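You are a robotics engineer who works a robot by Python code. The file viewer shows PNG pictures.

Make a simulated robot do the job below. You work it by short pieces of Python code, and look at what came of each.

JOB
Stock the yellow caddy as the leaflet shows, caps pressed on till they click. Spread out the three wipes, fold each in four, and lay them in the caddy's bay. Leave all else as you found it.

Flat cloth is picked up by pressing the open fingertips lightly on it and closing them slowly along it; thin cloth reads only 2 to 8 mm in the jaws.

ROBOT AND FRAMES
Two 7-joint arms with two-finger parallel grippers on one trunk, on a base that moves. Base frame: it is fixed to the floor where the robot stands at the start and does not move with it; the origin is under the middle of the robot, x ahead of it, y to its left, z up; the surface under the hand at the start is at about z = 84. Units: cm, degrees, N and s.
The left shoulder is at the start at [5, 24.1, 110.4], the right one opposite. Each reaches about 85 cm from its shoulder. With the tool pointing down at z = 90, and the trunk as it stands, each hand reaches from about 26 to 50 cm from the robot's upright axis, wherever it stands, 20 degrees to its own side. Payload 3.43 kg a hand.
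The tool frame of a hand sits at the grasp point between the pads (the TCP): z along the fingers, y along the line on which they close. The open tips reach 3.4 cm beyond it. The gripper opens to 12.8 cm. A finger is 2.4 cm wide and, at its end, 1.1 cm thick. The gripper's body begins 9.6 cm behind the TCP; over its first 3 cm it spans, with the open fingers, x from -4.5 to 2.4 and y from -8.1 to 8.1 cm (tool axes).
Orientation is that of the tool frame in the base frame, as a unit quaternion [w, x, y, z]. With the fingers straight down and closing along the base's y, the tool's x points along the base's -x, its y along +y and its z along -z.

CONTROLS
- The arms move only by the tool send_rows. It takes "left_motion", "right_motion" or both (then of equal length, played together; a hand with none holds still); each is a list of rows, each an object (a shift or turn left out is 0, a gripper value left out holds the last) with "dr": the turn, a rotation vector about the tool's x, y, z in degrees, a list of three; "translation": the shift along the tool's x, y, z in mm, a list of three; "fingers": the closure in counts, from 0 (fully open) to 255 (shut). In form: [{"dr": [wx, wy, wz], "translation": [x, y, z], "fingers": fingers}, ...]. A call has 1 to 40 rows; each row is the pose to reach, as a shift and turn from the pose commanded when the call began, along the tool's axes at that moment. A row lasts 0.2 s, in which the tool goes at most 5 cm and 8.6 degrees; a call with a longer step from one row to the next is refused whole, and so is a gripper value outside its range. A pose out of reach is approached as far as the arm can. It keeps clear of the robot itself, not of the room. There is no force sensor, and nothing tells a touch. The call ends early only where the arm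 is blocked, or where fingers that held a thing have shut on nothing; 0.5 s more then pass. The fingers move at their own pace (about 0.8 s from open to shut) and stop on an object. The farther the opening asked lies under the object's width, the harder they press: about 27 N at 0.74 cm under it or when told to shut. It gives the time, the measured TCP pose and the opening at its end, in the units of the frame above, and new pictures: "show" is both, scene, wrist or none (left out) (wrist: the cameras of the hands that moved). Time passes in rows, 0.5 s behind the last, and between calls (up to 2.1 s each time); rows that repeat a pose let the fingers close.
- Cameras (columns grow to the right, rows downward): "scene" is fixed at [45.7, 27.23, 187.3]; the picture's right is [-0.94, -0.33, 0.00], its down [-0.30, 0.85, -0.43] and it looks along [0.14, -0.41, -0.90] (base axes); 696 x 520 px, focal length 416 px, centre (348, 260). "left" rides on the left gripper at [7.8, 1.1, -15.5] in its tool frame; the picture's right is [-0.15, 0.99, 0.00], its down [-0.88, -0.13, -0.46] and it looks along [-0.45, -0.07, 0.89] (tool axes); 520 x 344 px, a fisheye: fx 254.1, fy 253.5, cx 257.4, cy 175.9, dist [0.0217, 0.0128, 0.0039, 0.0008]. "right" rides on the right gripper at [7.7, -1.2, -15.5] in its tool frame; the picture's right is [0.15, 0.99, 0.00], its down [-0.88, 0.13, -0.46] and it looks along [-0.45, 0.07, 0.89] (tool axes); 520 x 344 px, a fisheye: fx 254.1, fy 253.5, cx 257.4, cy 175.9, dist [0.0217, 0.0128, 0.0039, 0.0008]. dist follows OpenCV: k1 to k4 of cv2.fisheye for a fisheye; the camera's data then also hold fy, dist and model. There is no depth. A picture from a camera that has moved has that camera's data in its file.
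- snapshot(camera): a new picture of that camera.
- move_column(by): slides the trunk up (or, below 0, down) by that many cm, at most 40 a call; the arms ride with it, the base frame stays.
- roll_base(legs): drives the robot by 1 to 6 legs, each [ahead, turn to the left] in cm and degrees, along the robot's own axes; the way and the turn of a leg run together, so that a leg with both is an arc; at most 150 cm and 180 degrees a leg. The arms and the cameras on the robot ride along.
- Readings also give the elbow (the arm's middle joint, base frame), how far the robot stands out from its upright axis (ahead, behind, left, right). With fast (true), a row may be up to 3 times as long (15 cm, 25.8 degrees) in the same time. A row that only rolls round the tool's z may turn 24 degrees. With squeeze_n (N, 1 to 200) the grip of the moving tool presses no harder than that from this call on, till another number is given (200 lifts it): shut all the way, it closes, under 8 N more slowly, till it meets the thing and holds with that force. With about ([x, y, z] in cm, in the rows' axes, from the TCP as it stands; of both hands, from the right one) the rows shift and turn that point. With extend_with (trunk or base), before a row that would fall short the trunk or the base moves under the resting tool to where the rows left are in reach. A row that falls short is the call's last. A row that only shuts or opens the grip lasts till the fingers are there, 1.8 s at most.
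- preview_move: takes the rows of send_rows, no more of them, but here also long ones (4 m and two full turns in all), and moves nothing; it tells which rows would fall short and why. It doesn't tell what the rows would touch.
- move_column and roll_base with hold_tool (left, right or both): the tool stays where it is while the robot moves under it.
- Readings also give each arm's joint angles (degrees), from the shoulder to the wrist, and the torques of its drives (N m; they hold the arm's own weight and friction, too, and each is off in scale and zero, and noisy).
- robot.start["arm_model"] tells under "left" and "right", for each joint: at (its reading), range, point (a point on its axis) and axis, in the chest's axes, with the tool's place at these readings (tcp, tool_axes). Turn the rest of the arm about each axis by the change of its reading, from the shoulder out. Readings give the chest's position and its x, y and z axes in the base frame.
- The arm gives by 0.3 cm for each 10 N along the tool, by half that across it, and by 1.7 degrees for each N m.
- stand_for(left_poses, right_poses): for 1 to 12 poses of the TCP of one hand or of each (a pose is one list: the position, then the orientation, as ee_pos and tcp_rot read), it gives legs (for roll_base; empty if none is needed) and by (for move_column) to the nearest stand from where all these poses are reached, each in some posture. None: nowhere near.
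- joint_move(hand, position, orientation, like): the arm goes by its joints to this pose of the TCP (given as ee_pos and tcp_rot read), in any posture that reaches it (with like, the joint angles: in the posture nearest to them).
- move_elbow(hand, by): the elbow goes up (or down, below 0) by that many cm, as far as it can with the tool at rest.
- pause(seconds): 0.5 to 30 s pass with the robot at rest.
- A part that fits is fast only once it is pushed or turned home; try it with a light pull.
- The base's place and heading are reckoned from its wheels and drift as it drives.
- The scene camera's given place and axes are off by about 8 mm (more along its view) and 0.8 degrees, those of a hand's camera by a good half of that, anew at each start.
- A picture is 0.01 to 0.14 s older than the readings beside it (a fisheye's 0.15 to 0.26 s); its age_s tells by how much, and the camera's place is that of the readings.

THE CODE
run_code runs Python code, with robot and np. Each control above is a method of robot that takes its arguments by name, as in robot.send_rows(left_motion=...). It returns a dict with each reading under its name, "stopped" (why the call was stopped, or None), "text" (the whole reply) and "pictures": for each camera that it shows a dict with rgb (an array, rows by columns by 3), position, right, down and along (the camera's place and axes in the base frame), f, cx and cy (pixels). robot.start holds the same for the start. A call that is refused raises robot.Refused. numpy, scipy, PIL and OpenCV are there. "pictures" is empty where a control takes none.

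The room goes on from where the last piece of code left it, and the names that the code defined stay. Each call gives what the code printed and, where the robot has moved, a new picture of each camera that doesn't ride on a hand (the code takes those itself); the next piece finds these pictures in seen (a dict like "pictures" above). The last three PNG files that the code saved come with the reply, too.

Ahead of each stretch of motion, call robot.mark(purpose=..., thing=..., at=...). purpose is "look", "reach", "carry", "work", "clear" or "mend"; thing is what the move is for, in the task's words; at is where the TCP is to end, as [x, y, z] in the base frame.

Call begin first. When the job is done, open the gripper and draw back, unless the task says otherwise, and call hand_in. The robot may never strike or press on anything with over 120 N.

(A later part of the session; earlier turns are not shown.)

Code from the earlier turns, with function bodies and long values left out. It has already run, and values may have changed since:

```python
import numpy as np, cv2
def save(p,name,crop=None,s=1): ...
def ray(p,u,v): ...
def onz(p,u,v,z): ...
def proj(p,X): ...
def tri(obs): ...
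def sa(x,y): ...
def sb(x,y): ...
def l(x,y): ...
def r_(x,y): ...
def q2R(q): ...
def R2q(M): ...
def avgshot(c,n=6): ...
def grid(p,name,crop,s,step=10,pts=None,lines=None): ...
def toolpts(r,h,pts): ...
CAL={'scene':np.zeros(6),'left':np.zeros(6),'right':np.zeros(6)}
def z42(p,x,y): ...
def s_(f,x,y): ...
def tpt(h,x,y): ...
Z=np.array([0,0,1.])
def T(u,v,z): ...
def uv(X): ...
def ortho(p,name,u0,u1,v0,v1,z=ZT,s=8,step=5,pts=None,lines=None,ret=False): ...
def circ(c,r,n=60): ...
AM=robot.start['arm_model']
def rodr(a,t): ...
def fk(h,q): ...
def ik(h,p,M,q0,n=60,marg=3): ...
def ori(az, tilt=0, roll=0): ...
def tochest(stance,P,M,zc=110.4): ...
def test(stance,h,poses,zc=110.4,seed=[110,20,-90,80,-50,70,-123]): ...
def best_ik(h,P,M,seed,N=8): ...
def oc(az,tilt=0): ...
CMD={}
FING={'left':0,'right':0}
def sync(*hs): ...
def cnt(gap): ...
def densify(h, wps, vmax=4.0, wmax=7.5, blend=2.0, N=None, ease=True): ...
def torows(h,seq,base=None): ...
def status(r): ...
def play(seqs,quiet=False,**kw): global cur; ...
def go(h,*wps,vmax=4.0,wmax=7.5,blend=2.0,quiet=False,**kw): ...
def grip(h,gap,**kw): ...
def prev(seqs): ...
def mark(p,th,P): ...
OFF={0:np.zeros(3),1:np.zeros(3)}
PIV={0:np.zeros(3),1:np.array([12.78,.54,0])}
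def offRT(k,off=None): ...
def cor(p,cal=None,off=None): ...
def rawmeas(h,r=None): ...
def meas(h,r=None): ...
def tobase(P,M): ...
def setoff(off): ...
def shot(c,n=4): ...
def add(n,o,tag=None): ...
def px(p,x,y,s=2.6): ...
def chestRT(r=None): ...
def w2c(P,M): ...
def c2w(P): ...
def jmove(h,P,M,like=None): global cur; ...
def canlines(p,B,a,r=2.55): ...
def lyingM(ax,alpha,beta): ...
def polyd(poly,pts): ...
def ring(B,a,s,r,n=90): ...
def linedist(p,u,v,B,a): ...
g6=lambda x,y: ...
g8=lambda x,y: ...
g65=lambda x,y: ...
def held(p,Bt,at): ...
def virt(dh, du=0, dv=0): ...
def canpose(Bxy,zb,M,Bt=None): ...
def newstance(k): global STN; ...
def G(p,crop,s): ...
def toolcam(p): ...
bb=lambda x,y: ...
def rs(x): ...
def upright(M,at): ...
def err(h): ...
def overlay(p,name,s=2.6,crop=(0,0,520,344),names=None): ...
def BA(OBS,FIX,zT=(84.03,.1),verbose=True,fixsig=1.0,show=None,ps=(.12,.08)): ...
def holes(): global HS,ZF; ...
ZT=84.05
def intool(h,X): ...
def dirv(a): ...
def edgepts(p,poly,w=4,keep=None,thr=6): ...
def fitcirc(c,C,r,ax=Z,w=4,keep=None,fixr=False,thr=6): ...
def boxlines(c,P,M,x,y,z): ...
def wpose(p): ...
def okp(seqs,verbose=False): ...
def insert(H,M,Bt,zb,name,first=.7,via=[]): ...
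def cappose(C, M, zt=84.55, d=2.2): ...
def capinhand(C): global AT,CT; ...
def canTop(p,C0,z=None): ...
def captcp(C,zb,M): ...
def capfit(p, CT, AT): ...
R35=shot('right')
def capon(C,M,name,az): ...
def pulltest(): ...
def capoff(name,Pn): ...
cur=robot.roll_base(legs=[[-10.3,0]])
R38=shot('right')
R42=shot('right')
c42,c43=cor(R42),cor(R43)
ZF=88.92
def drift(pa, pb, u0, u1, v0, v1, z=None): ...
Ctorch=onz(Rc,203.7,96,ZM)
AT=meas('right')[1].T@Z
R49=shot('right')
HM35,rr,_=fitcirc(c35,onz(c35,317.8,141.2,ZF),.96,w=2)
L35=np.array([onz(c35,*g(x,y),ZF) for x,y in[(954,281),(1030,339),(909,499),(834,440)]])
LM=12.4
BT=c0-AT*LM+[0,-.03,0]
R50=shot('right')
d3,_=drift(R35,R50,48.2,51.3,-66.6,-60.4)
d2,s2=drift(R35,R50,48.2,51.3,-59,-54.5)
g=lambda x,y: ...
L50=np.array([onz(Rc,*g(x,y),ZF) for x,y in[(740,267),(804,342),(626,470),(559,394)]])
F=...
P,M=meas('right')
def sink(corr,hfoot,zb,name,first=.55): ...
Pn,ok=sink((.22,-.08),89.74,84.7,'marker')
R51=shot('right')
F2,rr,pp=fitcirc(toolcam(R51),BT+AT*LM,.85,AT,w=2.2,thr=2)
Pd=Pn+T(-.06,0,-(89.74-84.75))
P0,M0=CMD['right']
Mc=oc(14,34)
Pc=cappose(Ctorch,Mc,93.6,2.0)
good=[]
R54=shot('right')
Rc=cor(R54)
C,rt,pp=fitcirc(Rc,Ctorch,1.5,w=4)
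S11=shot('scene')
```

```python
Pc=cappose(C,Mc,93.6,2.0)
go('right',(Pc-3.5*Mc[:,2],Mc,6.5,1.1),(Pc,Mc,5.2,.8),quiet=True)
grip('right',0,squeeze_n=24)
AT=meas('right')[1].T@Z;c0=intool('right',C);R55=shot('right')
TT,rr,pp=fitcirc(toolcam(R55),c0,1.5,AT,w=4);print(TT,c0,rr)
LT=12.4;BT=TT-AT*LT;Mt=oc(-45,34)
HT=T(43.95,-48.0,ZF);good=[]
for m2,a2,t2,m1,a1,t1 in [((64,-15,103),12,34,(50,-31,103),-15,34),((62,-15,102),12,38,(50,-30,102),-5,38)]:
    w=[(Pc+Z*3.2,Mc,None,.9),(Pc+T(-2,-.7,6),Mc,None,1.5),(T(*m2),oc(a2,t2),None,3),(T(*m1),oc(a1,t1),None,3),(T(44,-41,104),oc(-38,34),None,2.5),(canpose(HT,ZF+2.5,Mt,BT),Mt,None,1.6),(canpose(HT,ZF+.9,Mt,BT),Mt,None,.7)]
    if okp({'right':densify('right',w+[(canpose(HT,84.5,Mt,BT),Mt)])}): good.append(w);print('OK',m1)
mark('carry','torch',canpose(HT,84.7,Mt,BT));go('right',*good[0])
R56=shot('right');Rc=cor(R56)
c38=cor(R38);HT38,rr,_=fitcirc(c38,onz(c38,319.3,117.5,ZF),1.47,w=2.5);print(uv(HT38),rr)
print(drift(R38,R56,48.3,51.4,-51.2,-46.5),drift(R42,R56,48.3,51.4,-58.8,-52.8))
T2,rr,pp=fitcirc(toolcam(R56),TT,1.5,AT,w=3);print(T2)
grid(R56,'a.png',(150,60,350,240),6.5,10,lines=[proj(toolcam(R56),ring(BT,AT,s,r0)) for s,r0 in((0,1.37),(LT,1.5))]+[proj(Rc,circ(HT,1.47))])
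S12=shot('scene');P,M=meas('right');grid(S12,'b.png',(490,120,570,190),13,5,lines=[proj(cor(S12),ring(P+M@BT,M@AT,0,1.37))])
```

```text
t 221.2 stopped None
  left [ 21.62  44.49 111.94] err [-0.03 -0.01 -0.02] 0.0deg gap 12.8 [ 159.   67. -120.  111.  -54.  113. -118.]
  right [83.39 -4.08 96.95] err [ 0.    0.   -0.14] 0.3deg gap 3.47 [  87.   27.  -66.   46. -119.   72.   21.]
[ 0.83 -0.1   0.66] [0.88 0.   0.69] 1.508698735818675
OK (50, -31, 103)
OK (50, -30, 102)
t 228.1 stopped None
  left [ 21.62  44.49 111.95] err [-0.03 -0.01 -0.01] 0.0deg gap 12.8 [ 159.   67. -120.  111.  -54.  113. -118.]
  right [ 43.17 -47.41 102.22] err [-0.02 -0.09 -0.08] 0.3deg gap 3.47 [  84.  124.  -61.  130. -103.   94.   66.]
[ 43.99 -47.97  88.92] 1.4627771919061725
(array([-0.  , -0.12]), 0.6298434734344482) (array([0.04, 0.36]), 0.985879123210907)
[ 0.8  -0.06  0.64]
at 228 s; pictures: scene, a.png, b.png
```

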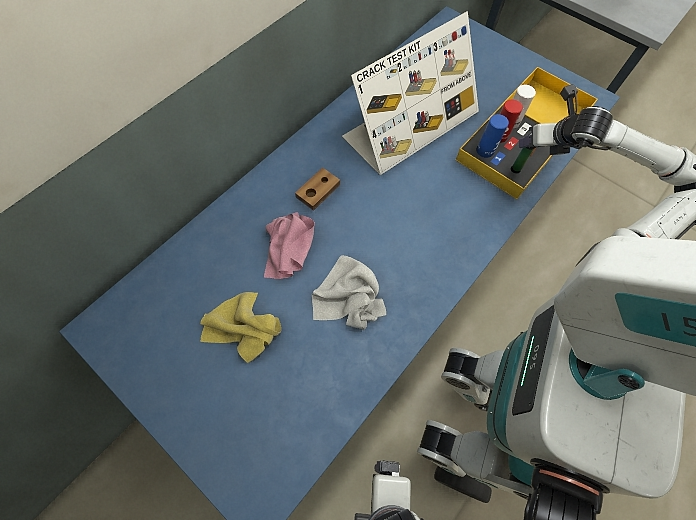

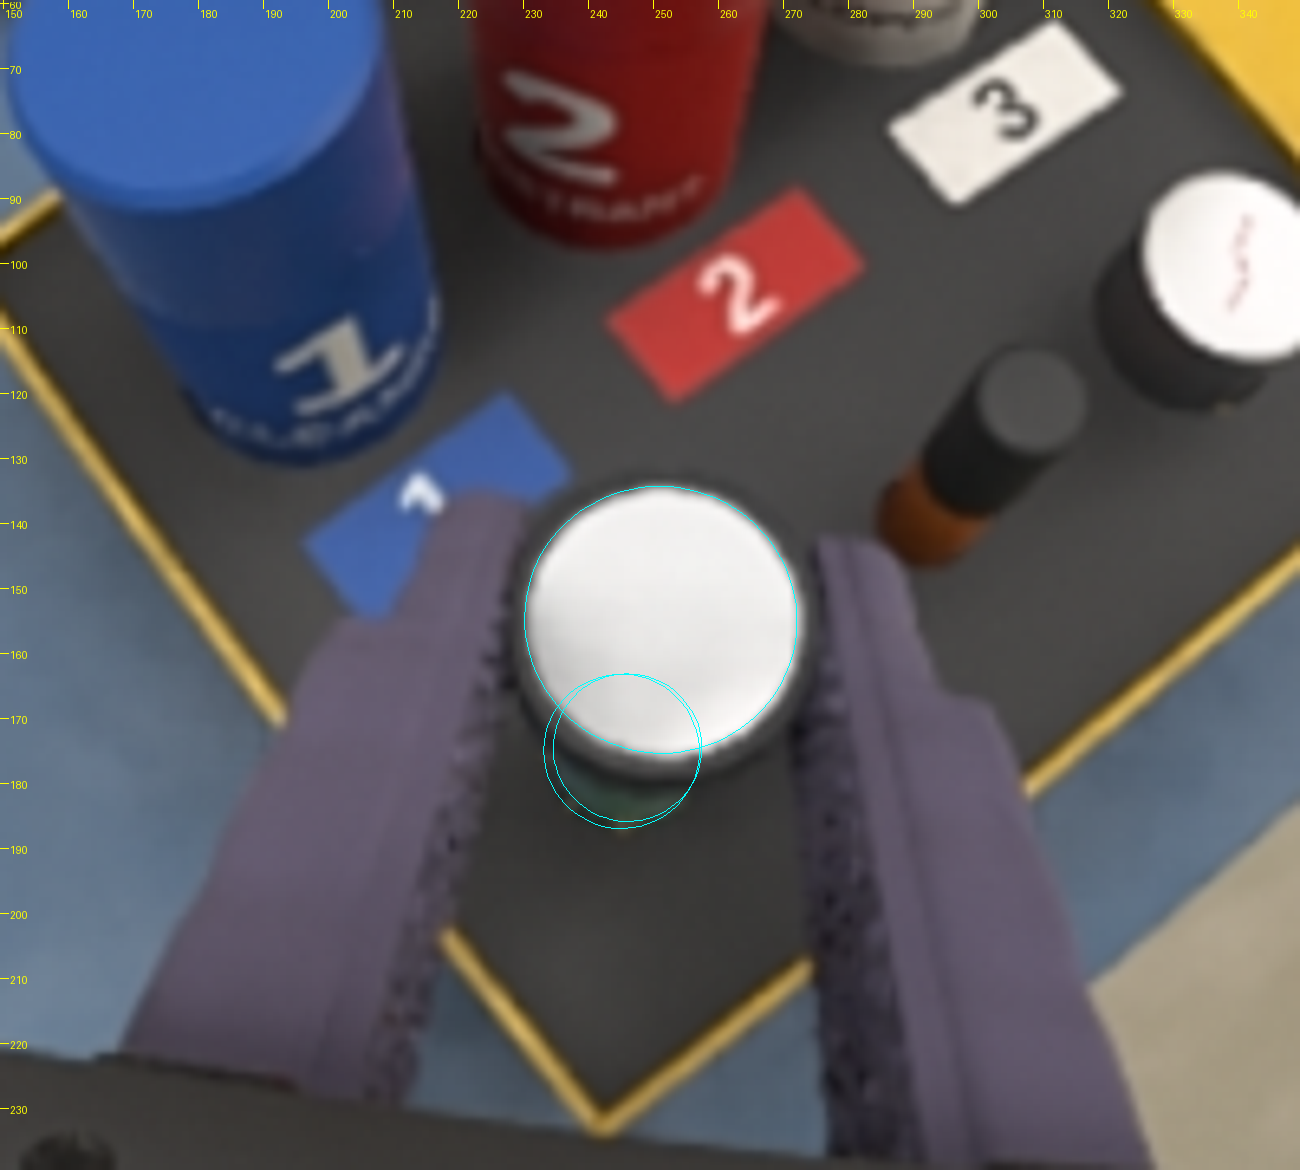

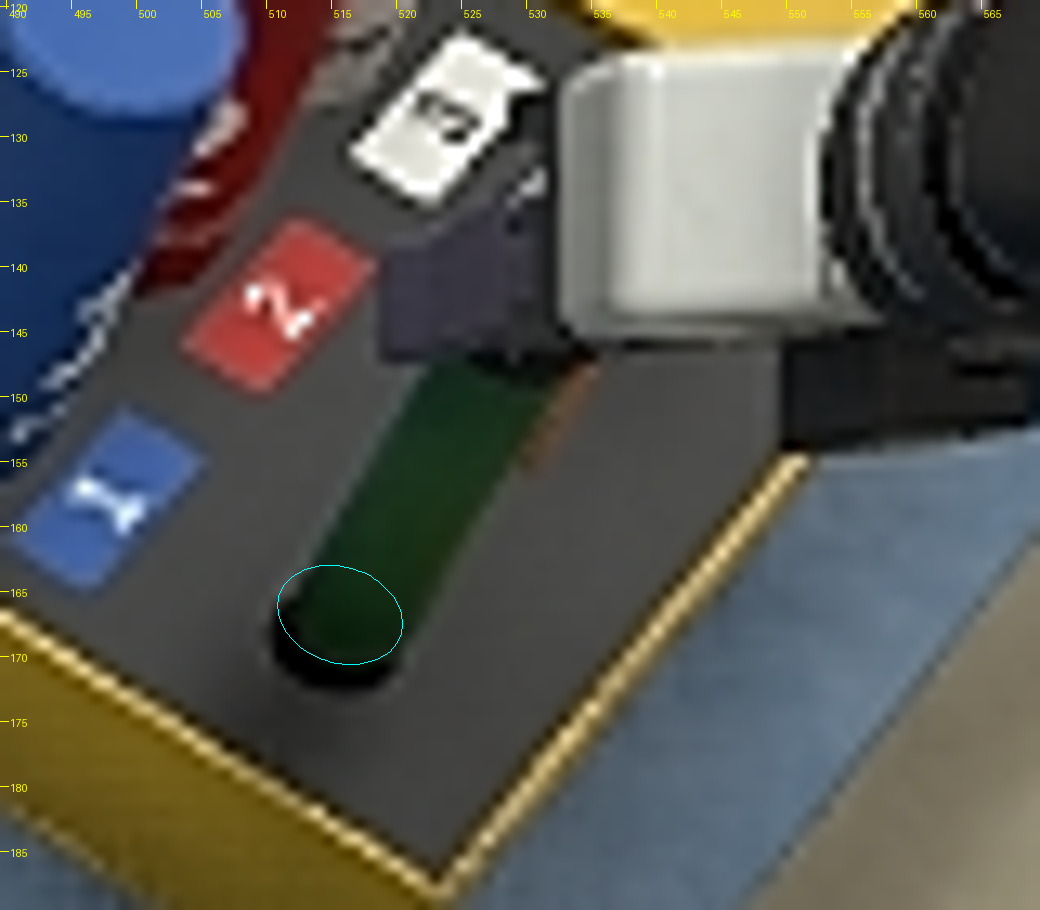

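```python
g38=lambda x,y:(160+x/6-.5,10+y/6-.5);g56=lambda x,y:(150+x/6.5-.5,60+y/6.5-.5)
prs=[((785,367),(506,390),ZF),((863,430),(573,471),ZF),((855,272),(604,322),ZF),((936,342),(674,404),ZF),((1078,165),(867,265),ZF),((999,940),(603,1127),ZF+.45)]
d=np.array([uv(onz(Rc,*g56(*b_),z)-onz(c38,*g38(*a_),z))[:2] for a_,b_,z in prs]);print(d.T)
HT42,rr,_=fitcirc(c42,onz(c42,163,166.8,ZF),1.47,w=2);print('via R42',uv(HT42)[:2]+[.04,.36],'via R38',uv(HT38)[:2]+d.mean(0))
F,rr,pp=fitcirc(toolcam(R56),BT,1.37,AT,w=2.2,keep=lambda u,v:v>181.5,fixr=True,thr=1.2);print(F,BT,len(pp))
P,M=meas('right');print('foot',uv(P+M@F),uv(P+M@BT))
p=dict(R56);p['rgb']=np.clip(R56['rgb'].astype(float)*3,0,255).astype(np.uint8);grid(p,'a.png',(222,158,272,200),22,5,pts=pp)
```

```text
[[ 0.02  0.04 -0.09 -0.03 -0.02 -0.06]
 [-0.11 -0.19  0.   -0.13 -0.19 -0.11]]
via R42 [ 43.9  -48.06] via R38 [ 43.96 -48.09]
[-6.14  0.02 10.91] [-6.13 -0.05 10.92] 19
foot [ 43.82 -48.1   89.73] [ 43.88 -48.06  89.73]
at 228 s; pictures: a.png
```

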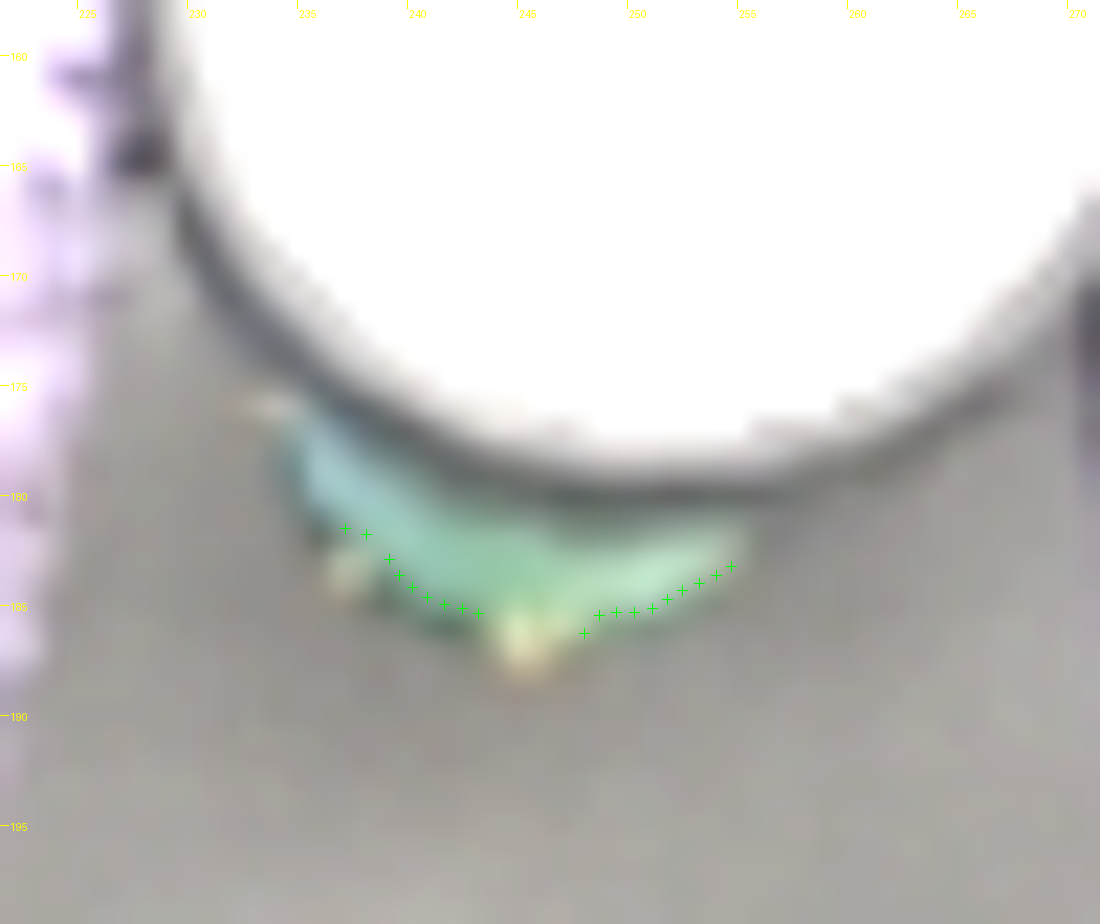

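```python
Pn,ok=sink((.07,.02),89.73,84.75,'torch')
R57=shot('right');T3,rr,pp=fitcirc(toolcam(R57),TT,1.5,AT,w=3);print(T3,rr)
if ok and np.linalg.norm(T3-T2)<.12:
    M0=CMD['right'][1];Pd=Pn-Z*(89.73-84.75)
    go('right',(Pd,M0,None,.9))
R58=shot('right');grid(R58,'a.png',(150,60,350,240),6.5,10,lines=[proj(toolcam(R56),ring(BT,AT,LT,1.5))])
```

```text
t 229.4 stopped None
  left [ 21.62  44.48 111.95] err [-0.02 -0.02 -0.01] 0.0deg gap 12.8 [ 159.   67. -120.  111.  -54.  113. -118.]
  right [ 43.28 -47.36 100.89] err [ 0.02 -0.07 -0.05] 0.3deg gap 3.47 [  84.  125.  -64.  131. -105.   91.   67.]
[-0.5, 1.59, 6.19, -1.7, -0.37, -0.4, -0.09]
[ 0.79 -0.05  0.63] 1.5100665810986662
t 230.9 stopped None
  left [ 21.62  44.48 111.95] err [-0.02 -0.02 -0.01] 0.0deg gap 12.8 [ 159.   67. -120.  111.  -54.  113. -118.]
  right [ 43.27 -47.37  97.21] err [ 0.01 -0.07 -0.11] 0.3deg gap 3.47 [  84.  127.  -72.  133. -110.   86.   70.]
at 231 s; pictures: scene, a.png
```

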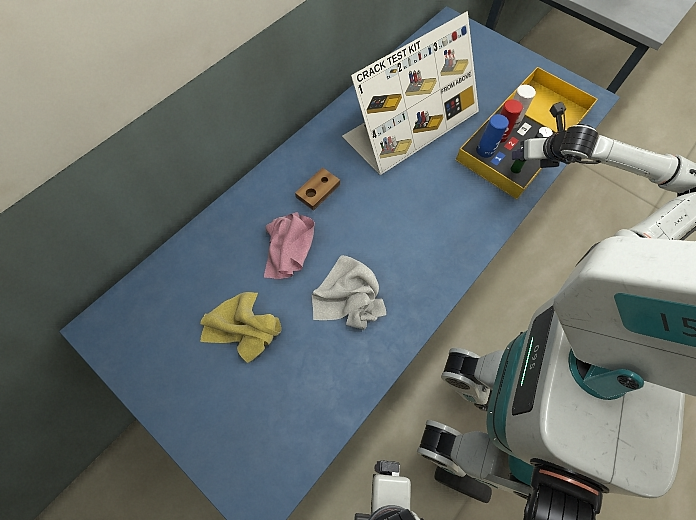

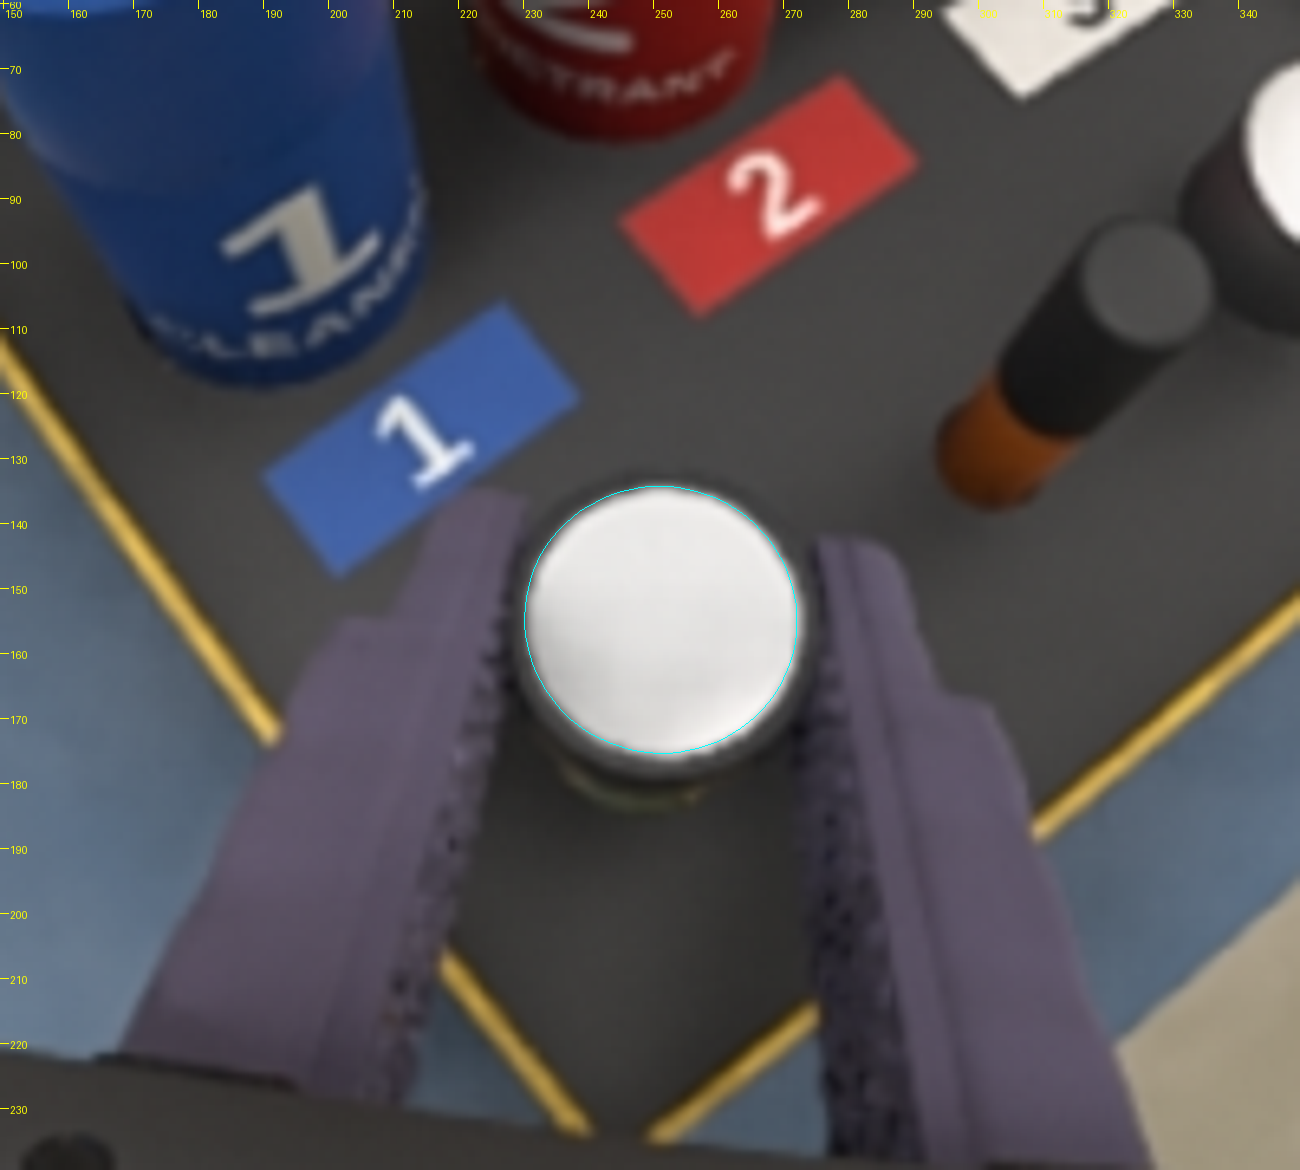

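```python
import inspect
p=shot('scene'); save(p,'s.png',None,2)
print(cur['text'])
```

```text
t: 230.9
left_ee_pos: [36.34, 33.35, 111.95]
left_tcp_rot: [0.001, -0.124, 0.992, -0.001]
left_finger_gap: 12.8
left_joint angles: [159.0, 67.2, -120.2, 110.7, -54.2, 113.4, -117.7]
left_joint torques: [5.99, -8.62, 5.8, -2.68, 0.08, 0.11, 0.05]
left_elbow: [17.0, 52.4, 122.5]
right_ee_pos: [22.26, -59.96, 97.21]
right_tcp_rot: [0.16, 0.799, -0.526, 0.242]
right_finger_gap: 3.47
right_joint angles: [83.9, 126.7, -71.6, 133.1, -109.8, 85.6, 69.7]
right_joint torques: [-1.05, 1.26, 6.49, -1.01, -0.57, -0.33, -0.04]
right_elbow: [-12.7, -47.9, 112.6]
right joints allow a turn about the tool's z of: [110.0, -250.0]
trunk travel left (down, up): [-27.4, 12.7]
robot x, y, heading: [2.86, 1.25, -4.0]
stands out: [36.0, 28.0, 59.0, 64.0]
chest position: [2.63, 1.27, 110.18]
chest axes: [[0.9976, -0.0694, 0.0], [0.0694, 0.9976, 0.0001], [0.0, -0.0001, 1.0]]
at 231 s; pictures: s.png
```

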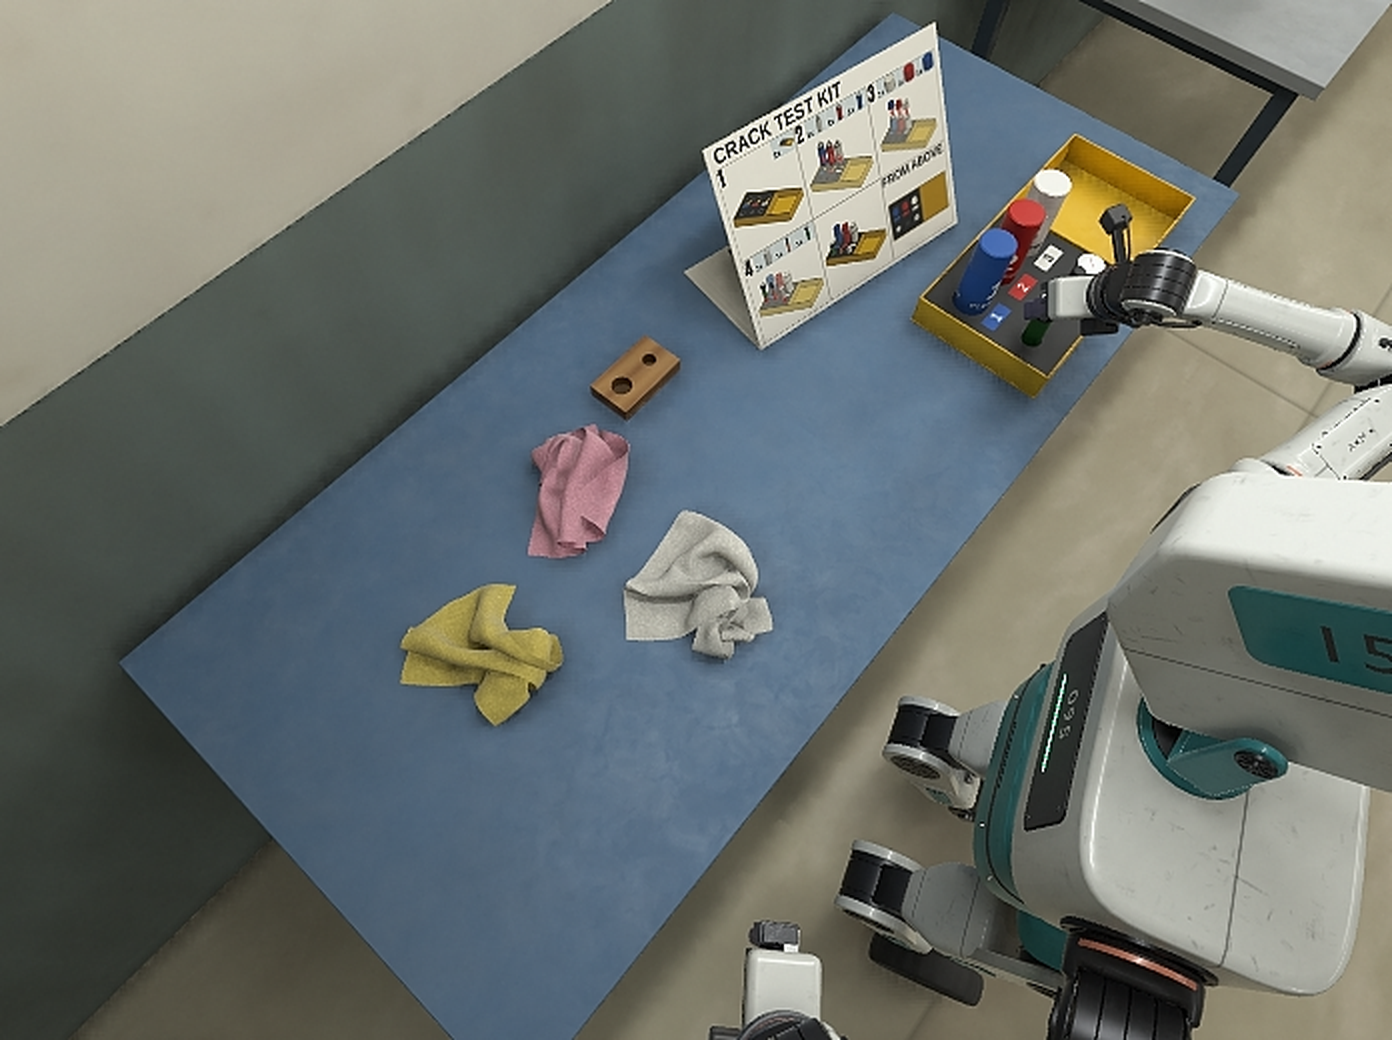

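```python
p=shot('scene',8); S0=p
ortho(cor(p),'o.png',38,92,-5,52,z=ZT+0.3,s=22,step=5)
save(p,'c1.png',(185,200,400,375),6)
```

```text
at 231 s; pictures: o.png, c1.png
```

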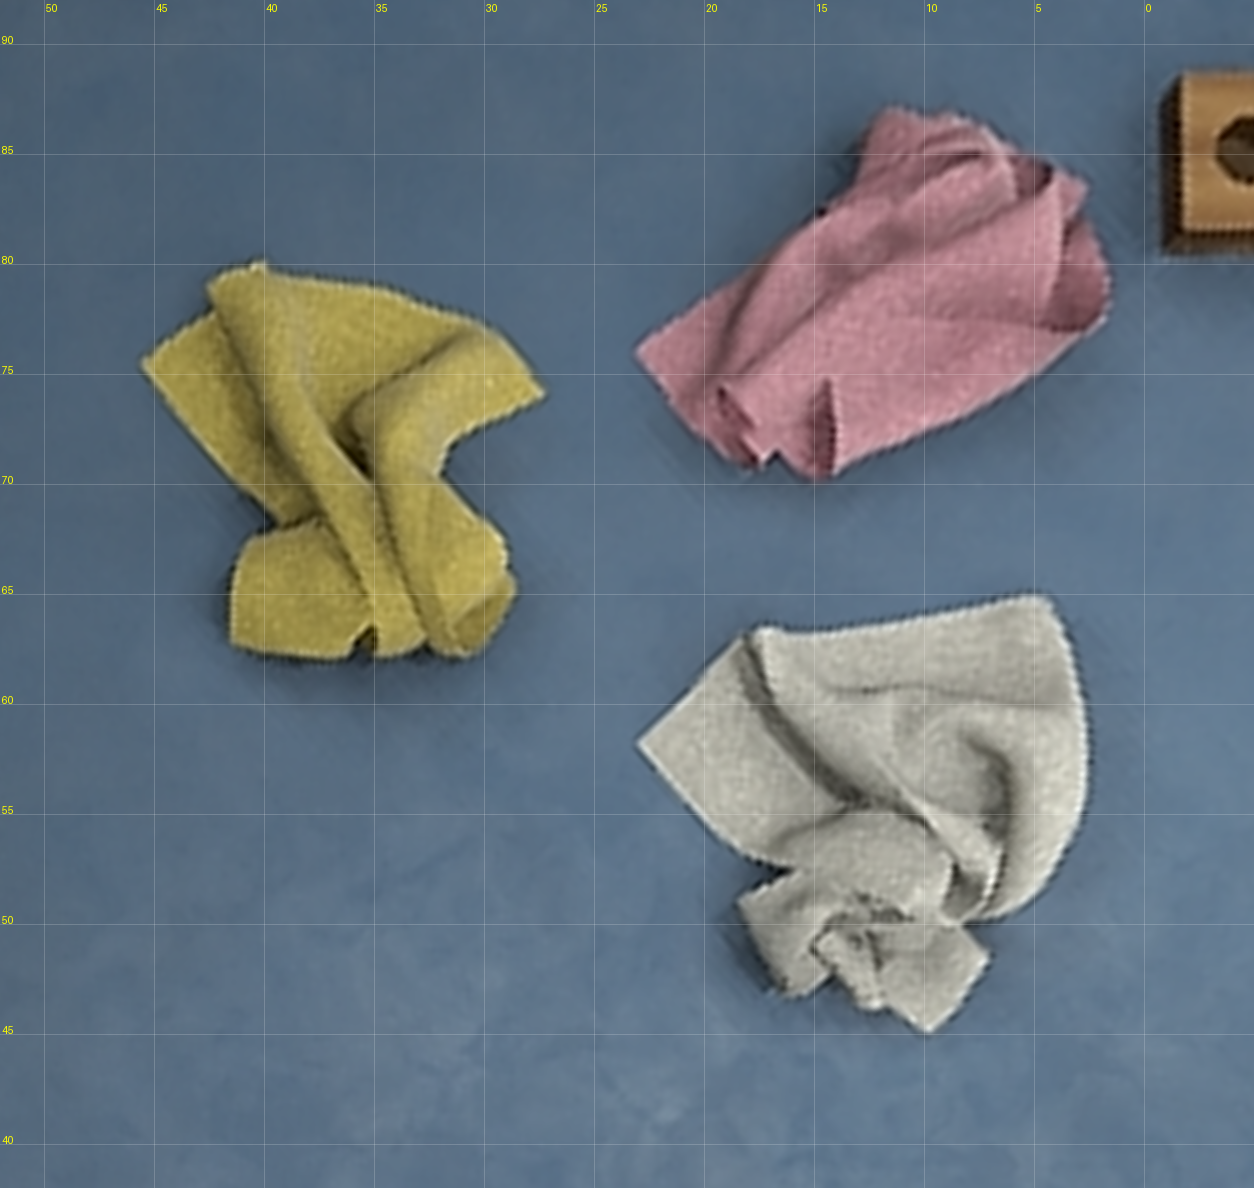

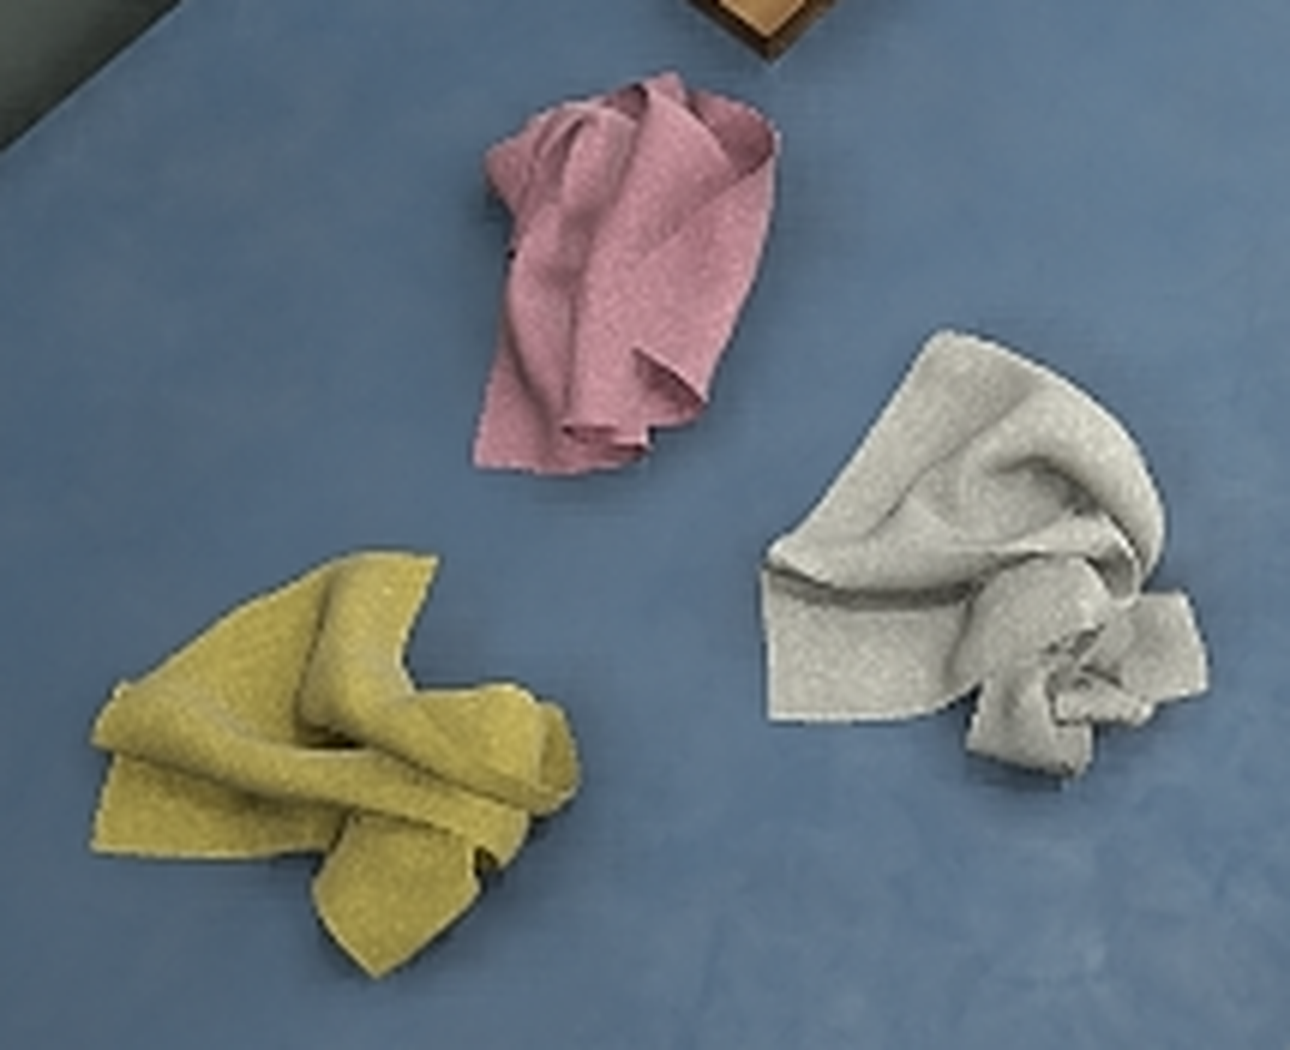

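```python
for h in AM: print(h,AM[h]['lo'],AM[h]['hi'])
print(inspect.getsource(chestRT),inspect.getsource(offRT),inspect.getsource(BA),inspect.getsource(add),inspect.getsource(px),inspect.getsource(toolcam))
print(OFF,PIV,CAL)
ZP=ZT+3.4
st=(12,5,0)
for h,sg in(('right',-1),('left',1)):
    print(h)
    ps={}
    for u in(38,52,66):
        ps['oc0_%d'%u]=(T(u,5+sg*12,ZP),oc(0,0))
        ps['oc20_%d'%u]=(T(u,5+sg*12,ZP),oc(0,25))
        ps['in_%d'%u]=(T(u,5+sg*12,ZP),ori(-sg*90,15))
        ps['inc_%d'%u]=(T(u,5+sg*12,ZP),oc(-sg*90,15))
    test(st,h,ps,seed=[110,20,-90,80,-50,70,0])
```

```text
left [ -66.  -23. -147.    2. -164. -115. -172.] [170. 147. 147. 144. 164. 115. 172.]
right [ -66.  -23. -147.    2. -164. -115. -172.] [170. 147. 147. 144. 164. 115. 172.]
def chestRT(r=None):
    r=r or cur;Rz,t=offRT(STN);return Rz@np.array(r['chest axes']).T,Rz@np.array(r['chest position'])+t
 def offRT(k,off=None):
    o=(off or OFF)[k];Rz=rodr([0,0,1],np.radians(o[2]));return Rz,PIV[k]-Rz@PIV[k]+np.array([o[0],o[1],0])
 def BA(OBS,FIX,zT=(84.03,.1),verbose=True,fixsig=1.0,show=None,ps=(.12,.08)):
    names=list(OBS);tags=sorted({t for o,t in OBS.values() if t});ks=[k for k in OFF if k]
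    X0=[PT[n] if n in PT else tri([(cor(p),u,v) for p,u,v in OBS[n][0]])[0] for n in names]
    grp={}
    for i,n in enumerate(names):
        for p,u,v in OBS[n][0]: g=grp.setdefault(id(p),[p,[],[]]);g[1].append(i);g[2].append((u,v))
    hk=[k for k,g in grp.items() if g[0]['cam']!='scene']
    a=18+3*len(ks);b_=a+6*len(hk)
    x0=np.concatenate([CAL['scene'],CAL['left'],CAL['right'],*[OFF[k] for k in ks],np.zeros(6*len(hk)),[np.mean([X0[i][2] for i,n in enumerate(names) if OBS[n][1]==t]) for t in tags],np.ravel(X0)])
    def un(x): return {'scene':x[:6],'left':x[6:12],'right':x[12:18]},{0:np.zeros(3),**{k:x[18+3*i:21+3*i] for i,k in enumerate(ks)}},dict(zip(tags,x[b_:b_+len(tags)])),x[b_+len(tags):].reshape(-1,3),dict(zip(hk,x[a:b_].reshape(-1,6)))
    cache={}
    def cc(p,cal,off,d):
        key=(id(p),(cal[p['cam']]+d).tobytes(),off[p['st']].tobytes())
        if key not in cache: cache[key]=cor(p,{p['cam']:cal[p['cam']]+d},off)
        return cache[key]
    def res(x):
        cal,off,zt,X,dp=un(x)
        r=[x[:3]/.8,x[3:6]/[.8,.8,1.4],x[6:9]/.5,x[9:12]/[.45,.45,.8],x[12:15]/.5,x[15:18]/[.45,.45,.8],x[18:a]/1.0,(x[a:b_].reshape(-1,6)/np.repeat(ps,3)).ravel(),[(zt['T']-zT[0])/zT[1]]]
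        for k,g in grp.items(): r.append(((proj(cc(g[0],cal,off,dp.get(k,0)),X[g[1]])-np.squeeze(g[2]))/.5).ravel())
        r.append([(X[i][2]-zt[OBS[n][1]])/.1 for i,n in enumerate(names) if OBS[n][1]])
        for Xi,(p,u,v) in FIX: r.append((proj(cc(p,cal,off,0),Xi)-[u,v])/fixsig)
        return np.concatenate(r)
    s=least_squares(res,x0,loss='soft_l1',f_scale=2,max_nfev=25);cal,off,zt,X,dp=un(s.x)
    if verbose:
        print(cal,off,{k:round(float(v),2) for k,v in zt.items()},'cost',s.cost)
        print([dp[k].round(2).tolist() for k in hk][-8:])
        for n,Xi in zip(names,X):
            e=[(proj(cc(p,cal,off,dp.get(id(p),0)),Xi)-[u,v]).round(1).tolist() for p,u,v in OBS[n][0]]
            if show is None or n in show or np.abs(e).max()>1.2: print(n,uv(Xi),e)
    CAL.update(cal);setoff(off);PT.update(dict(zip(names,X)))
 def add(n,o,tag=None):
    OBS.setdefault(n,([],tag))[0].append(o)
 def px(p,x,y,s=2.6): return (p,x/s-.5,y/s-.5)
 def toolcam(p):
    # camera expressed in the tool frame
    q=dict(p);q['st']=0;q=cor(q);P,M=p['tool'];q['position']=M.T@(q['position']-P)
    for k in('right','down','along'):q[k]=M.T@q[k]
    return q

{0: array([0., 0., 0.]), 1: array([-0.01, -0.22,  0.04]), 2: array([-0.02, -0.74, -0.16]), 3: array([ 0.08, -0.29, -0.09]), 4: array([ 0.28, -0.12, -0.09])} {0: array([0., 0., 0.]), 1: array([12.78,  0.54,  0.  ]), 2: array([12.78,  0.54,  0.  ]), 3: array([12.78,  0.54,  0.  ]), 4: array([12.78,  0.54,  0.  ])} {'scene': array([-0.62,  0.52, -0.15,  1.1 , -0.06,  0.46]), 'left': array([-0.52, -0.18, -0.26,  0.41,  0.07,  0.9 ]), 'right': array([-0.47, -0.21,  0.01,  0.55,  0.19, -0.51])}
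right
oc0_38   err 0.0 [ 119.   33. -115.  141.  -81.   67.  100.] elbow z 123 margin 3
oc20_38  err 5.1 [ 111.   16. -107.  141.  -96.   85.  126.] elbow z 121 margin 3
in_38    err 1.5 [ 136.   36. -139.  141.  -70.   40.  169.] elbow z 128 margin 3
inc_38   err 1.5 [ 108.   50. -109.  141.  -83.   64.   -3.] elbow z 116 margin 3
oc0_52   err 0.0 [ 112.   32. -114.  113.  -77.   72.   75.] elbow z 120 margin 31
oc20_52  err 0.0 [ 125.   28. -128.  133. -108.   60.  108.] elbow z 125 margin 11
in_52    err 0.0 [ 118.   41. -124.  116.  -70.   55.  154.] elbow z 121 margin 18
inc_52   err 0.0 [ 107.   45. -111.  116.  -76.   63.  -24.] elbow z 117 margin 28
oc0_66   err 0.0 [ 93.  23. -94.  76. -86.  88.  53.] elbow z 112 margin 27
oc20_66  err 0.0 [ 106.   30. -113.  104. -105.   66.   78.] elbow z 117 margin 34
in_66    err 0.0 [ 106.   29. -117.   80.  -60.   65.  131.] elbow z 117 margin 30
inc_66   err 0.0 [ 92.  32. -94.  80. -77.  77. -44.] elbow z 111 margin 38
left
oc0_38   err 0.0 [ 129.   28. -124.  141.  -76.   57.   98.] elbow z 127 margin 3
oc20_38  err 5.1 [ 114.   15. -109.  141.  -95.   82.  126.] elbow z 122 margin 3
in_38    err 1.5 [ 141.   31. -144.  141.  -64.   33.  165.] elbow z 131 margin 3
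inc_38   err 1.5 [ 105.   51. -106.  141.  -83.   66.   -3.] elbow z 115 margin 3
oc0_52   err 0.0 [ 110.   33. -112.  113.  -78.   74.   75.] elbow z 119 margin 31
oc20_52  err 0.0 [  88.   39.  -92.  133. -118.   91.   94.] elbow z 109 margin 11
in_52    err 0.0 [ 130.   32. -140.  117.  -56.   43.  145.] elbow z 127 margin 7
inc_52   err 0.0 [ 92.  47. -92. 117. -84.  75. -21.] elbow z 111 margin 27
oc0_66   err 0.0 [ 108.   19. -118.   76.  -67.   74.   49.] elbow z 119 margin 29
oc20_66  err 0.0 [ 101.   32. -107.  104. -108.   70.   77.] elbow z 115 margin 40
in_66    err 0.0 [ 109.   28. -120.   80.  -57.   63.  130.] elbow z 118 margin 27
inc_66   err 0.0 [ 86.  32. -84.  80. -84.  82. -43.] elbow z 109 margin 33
at 231 s; pictures: none, as the robot has not moved
```

```python
pl=shot('left');pr=shot('right')
save(pl,'l.png',None,2.6);save(pr,'r.png',None,2.6)
P0,M0=CMD['right']
vt=virt(-10,9.2,2.1)
HL=(T(55,24,100),oc(-45,15));HR=(T(64,2,100),oc(90,15))
wr=[(P0-4.5*M0[:,2],M0,5.2,1.5),(T(48,-30,101),oc(0,38),5.2,3.5),(*vt(*HR),5.2,3.5)]
wl=[(*vt(*HL),5.2,3.5)]
sr=densify('right',wr);sl=densify('left',wl,N=len(sr))
print(len(sr),uv(wr[-1][0]),uv(wl[-1][0]))
r=prev({'right':sr,'left':sl})
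```

```text
25 [ 54.4    9.06 100.  ] [ 41.71  29.16 100.  ]
25 rows: every row is in reach
at 231 s; pictures: scene, l.png, r.png
```

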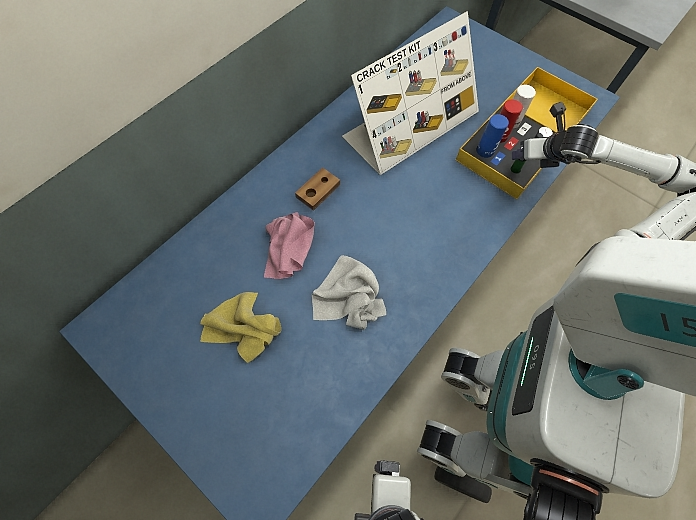

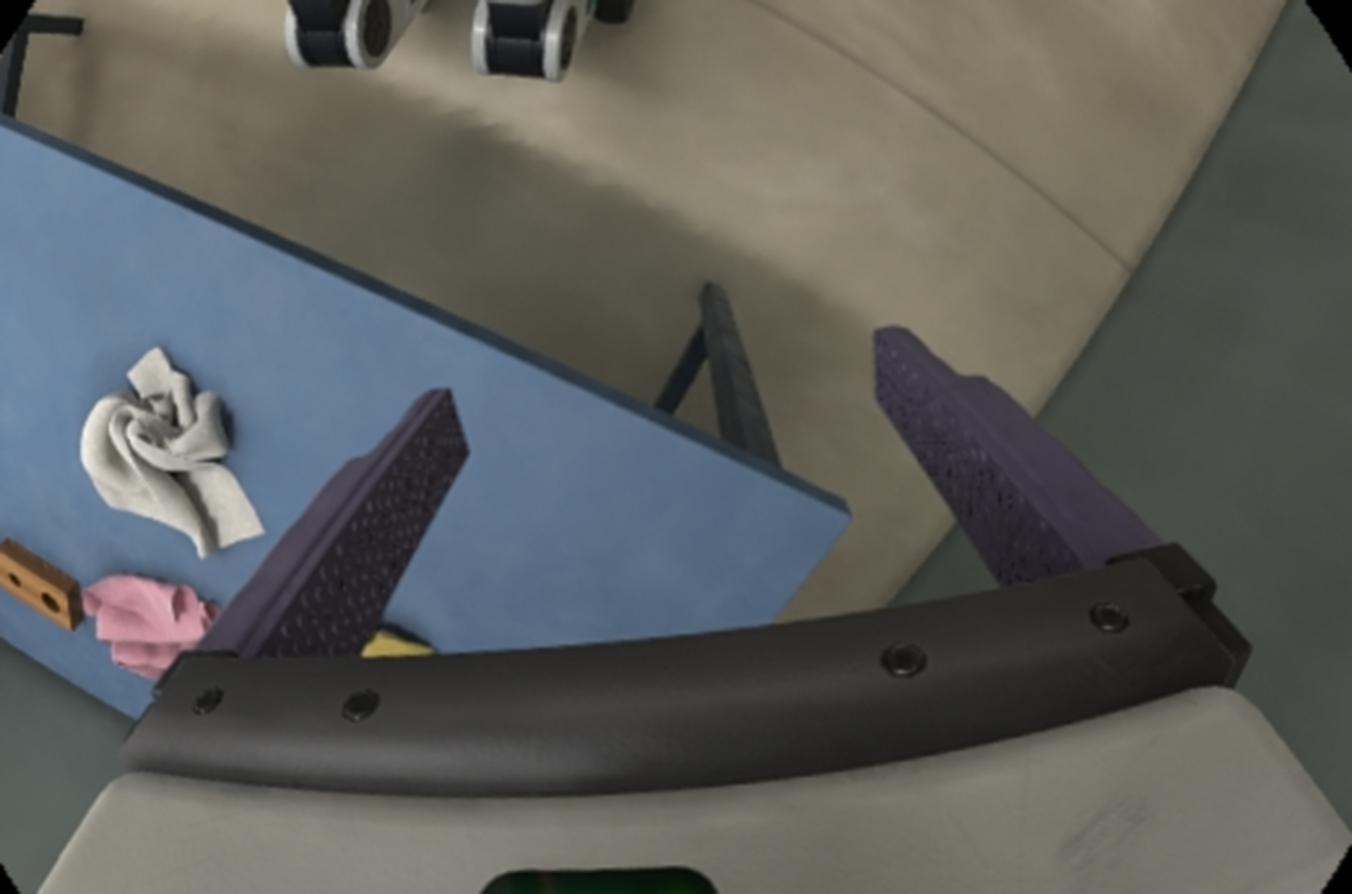

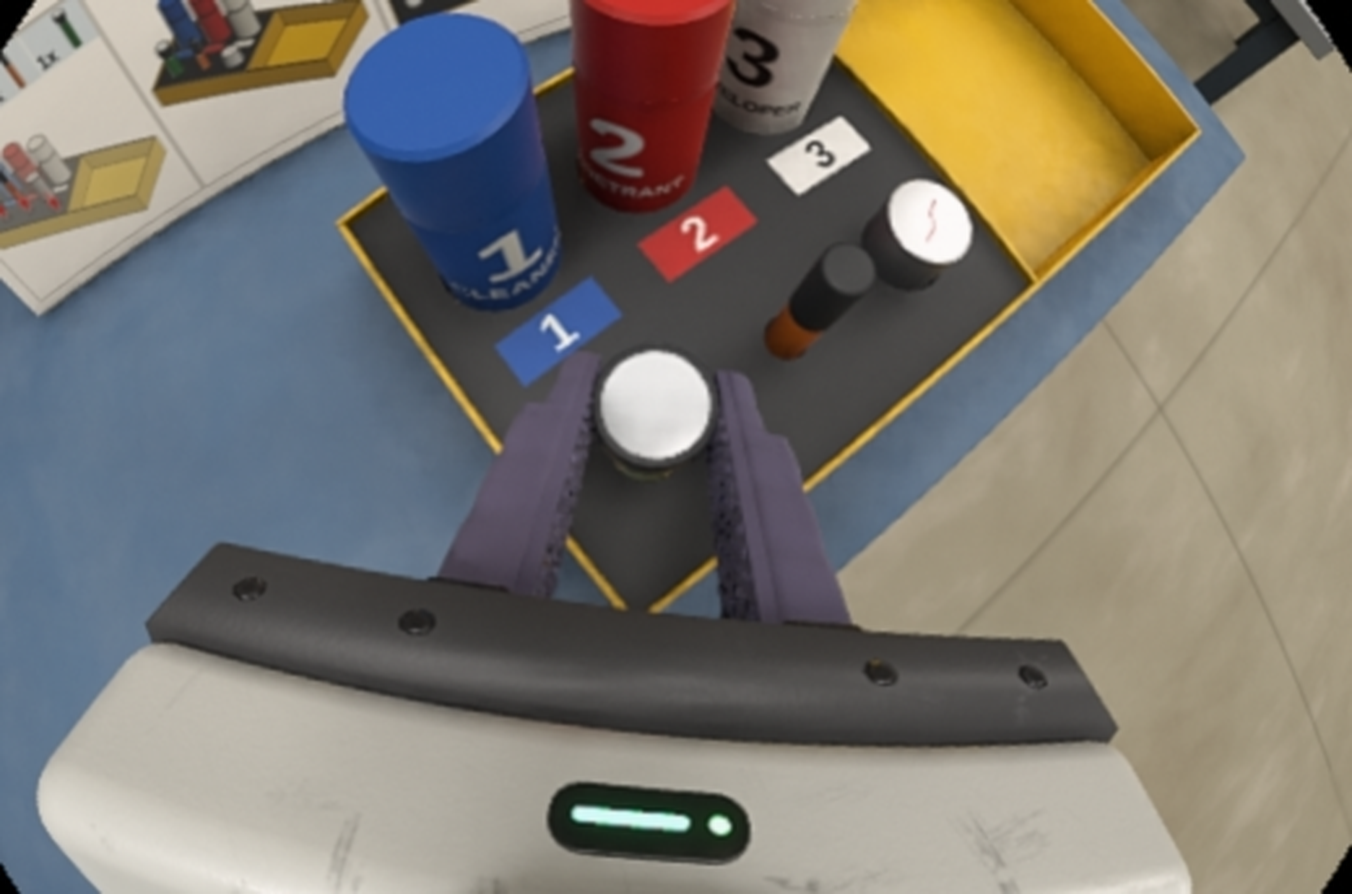

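```python
P0,M0=CMD['right'];Pr=P0-6*M0[:,2]
mark('clear','torch',Pr)
grip('right',5.2,quiet=True)
wr=[(Pr,M0,5.2,1.5),(T(47,-29,102),oc(0,38),5.2,3.2),(*vt(*HR),5.2,3.2)]
sr=densify('right',wr);sl=densify('left',[(*vt(*HL),5.2,3.5)],N=len(sr)-4)
sl=[(CMD['left'][0],CMD['left'][1],FING['left'])]*4+sl
assert okp({'right':sr,'left':sl})
play({'right':sr[:5],'left':sl[:5]},quiet=True) if False else None
mark('reach','grey wipe',HR[0])
play({'right':sr,'left':sl})
print(cur['robot x, y, heading'],uv(chestRT()[1]))
```

```text
t 237.3 stopped None
  left [41.66 29.15 99.92] err [-0.06 -0.01 -0.08] 0.4deg gap 5.21 [ 135.   38. -124.  107.  -58.   64.    2.]
  right [54.35  9.04 99.92] err [-0.05 -0.02 -0.08] 0.5deg gap 5.18 [ 91.  28. -68.  83. -85.  99. -26.]
[2.86, 1.26, -4.0] [  2.27   2.2  110.3 ]
at 237 s; pictures: scene
```

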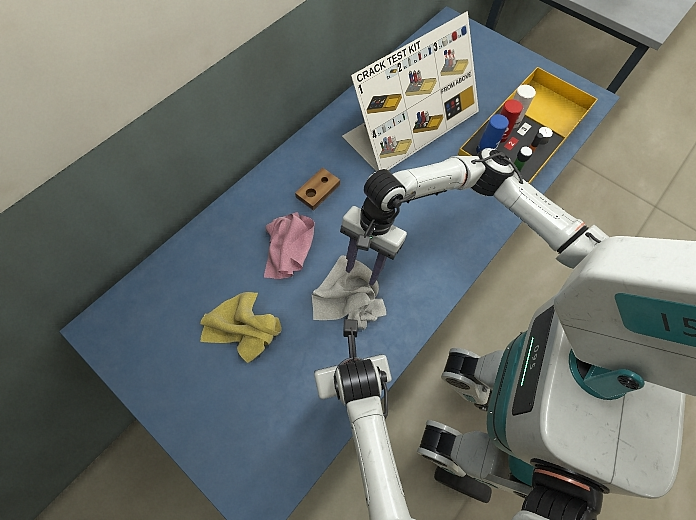

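```python
pl=shot('left');pr=shot('right');GL0,GR0=pl,pr
save(pl,'l.png',None,2.6);save(pr,'r.png',None,2.6)
```

```text
at 237 s; pictures: l.png, r.png
```

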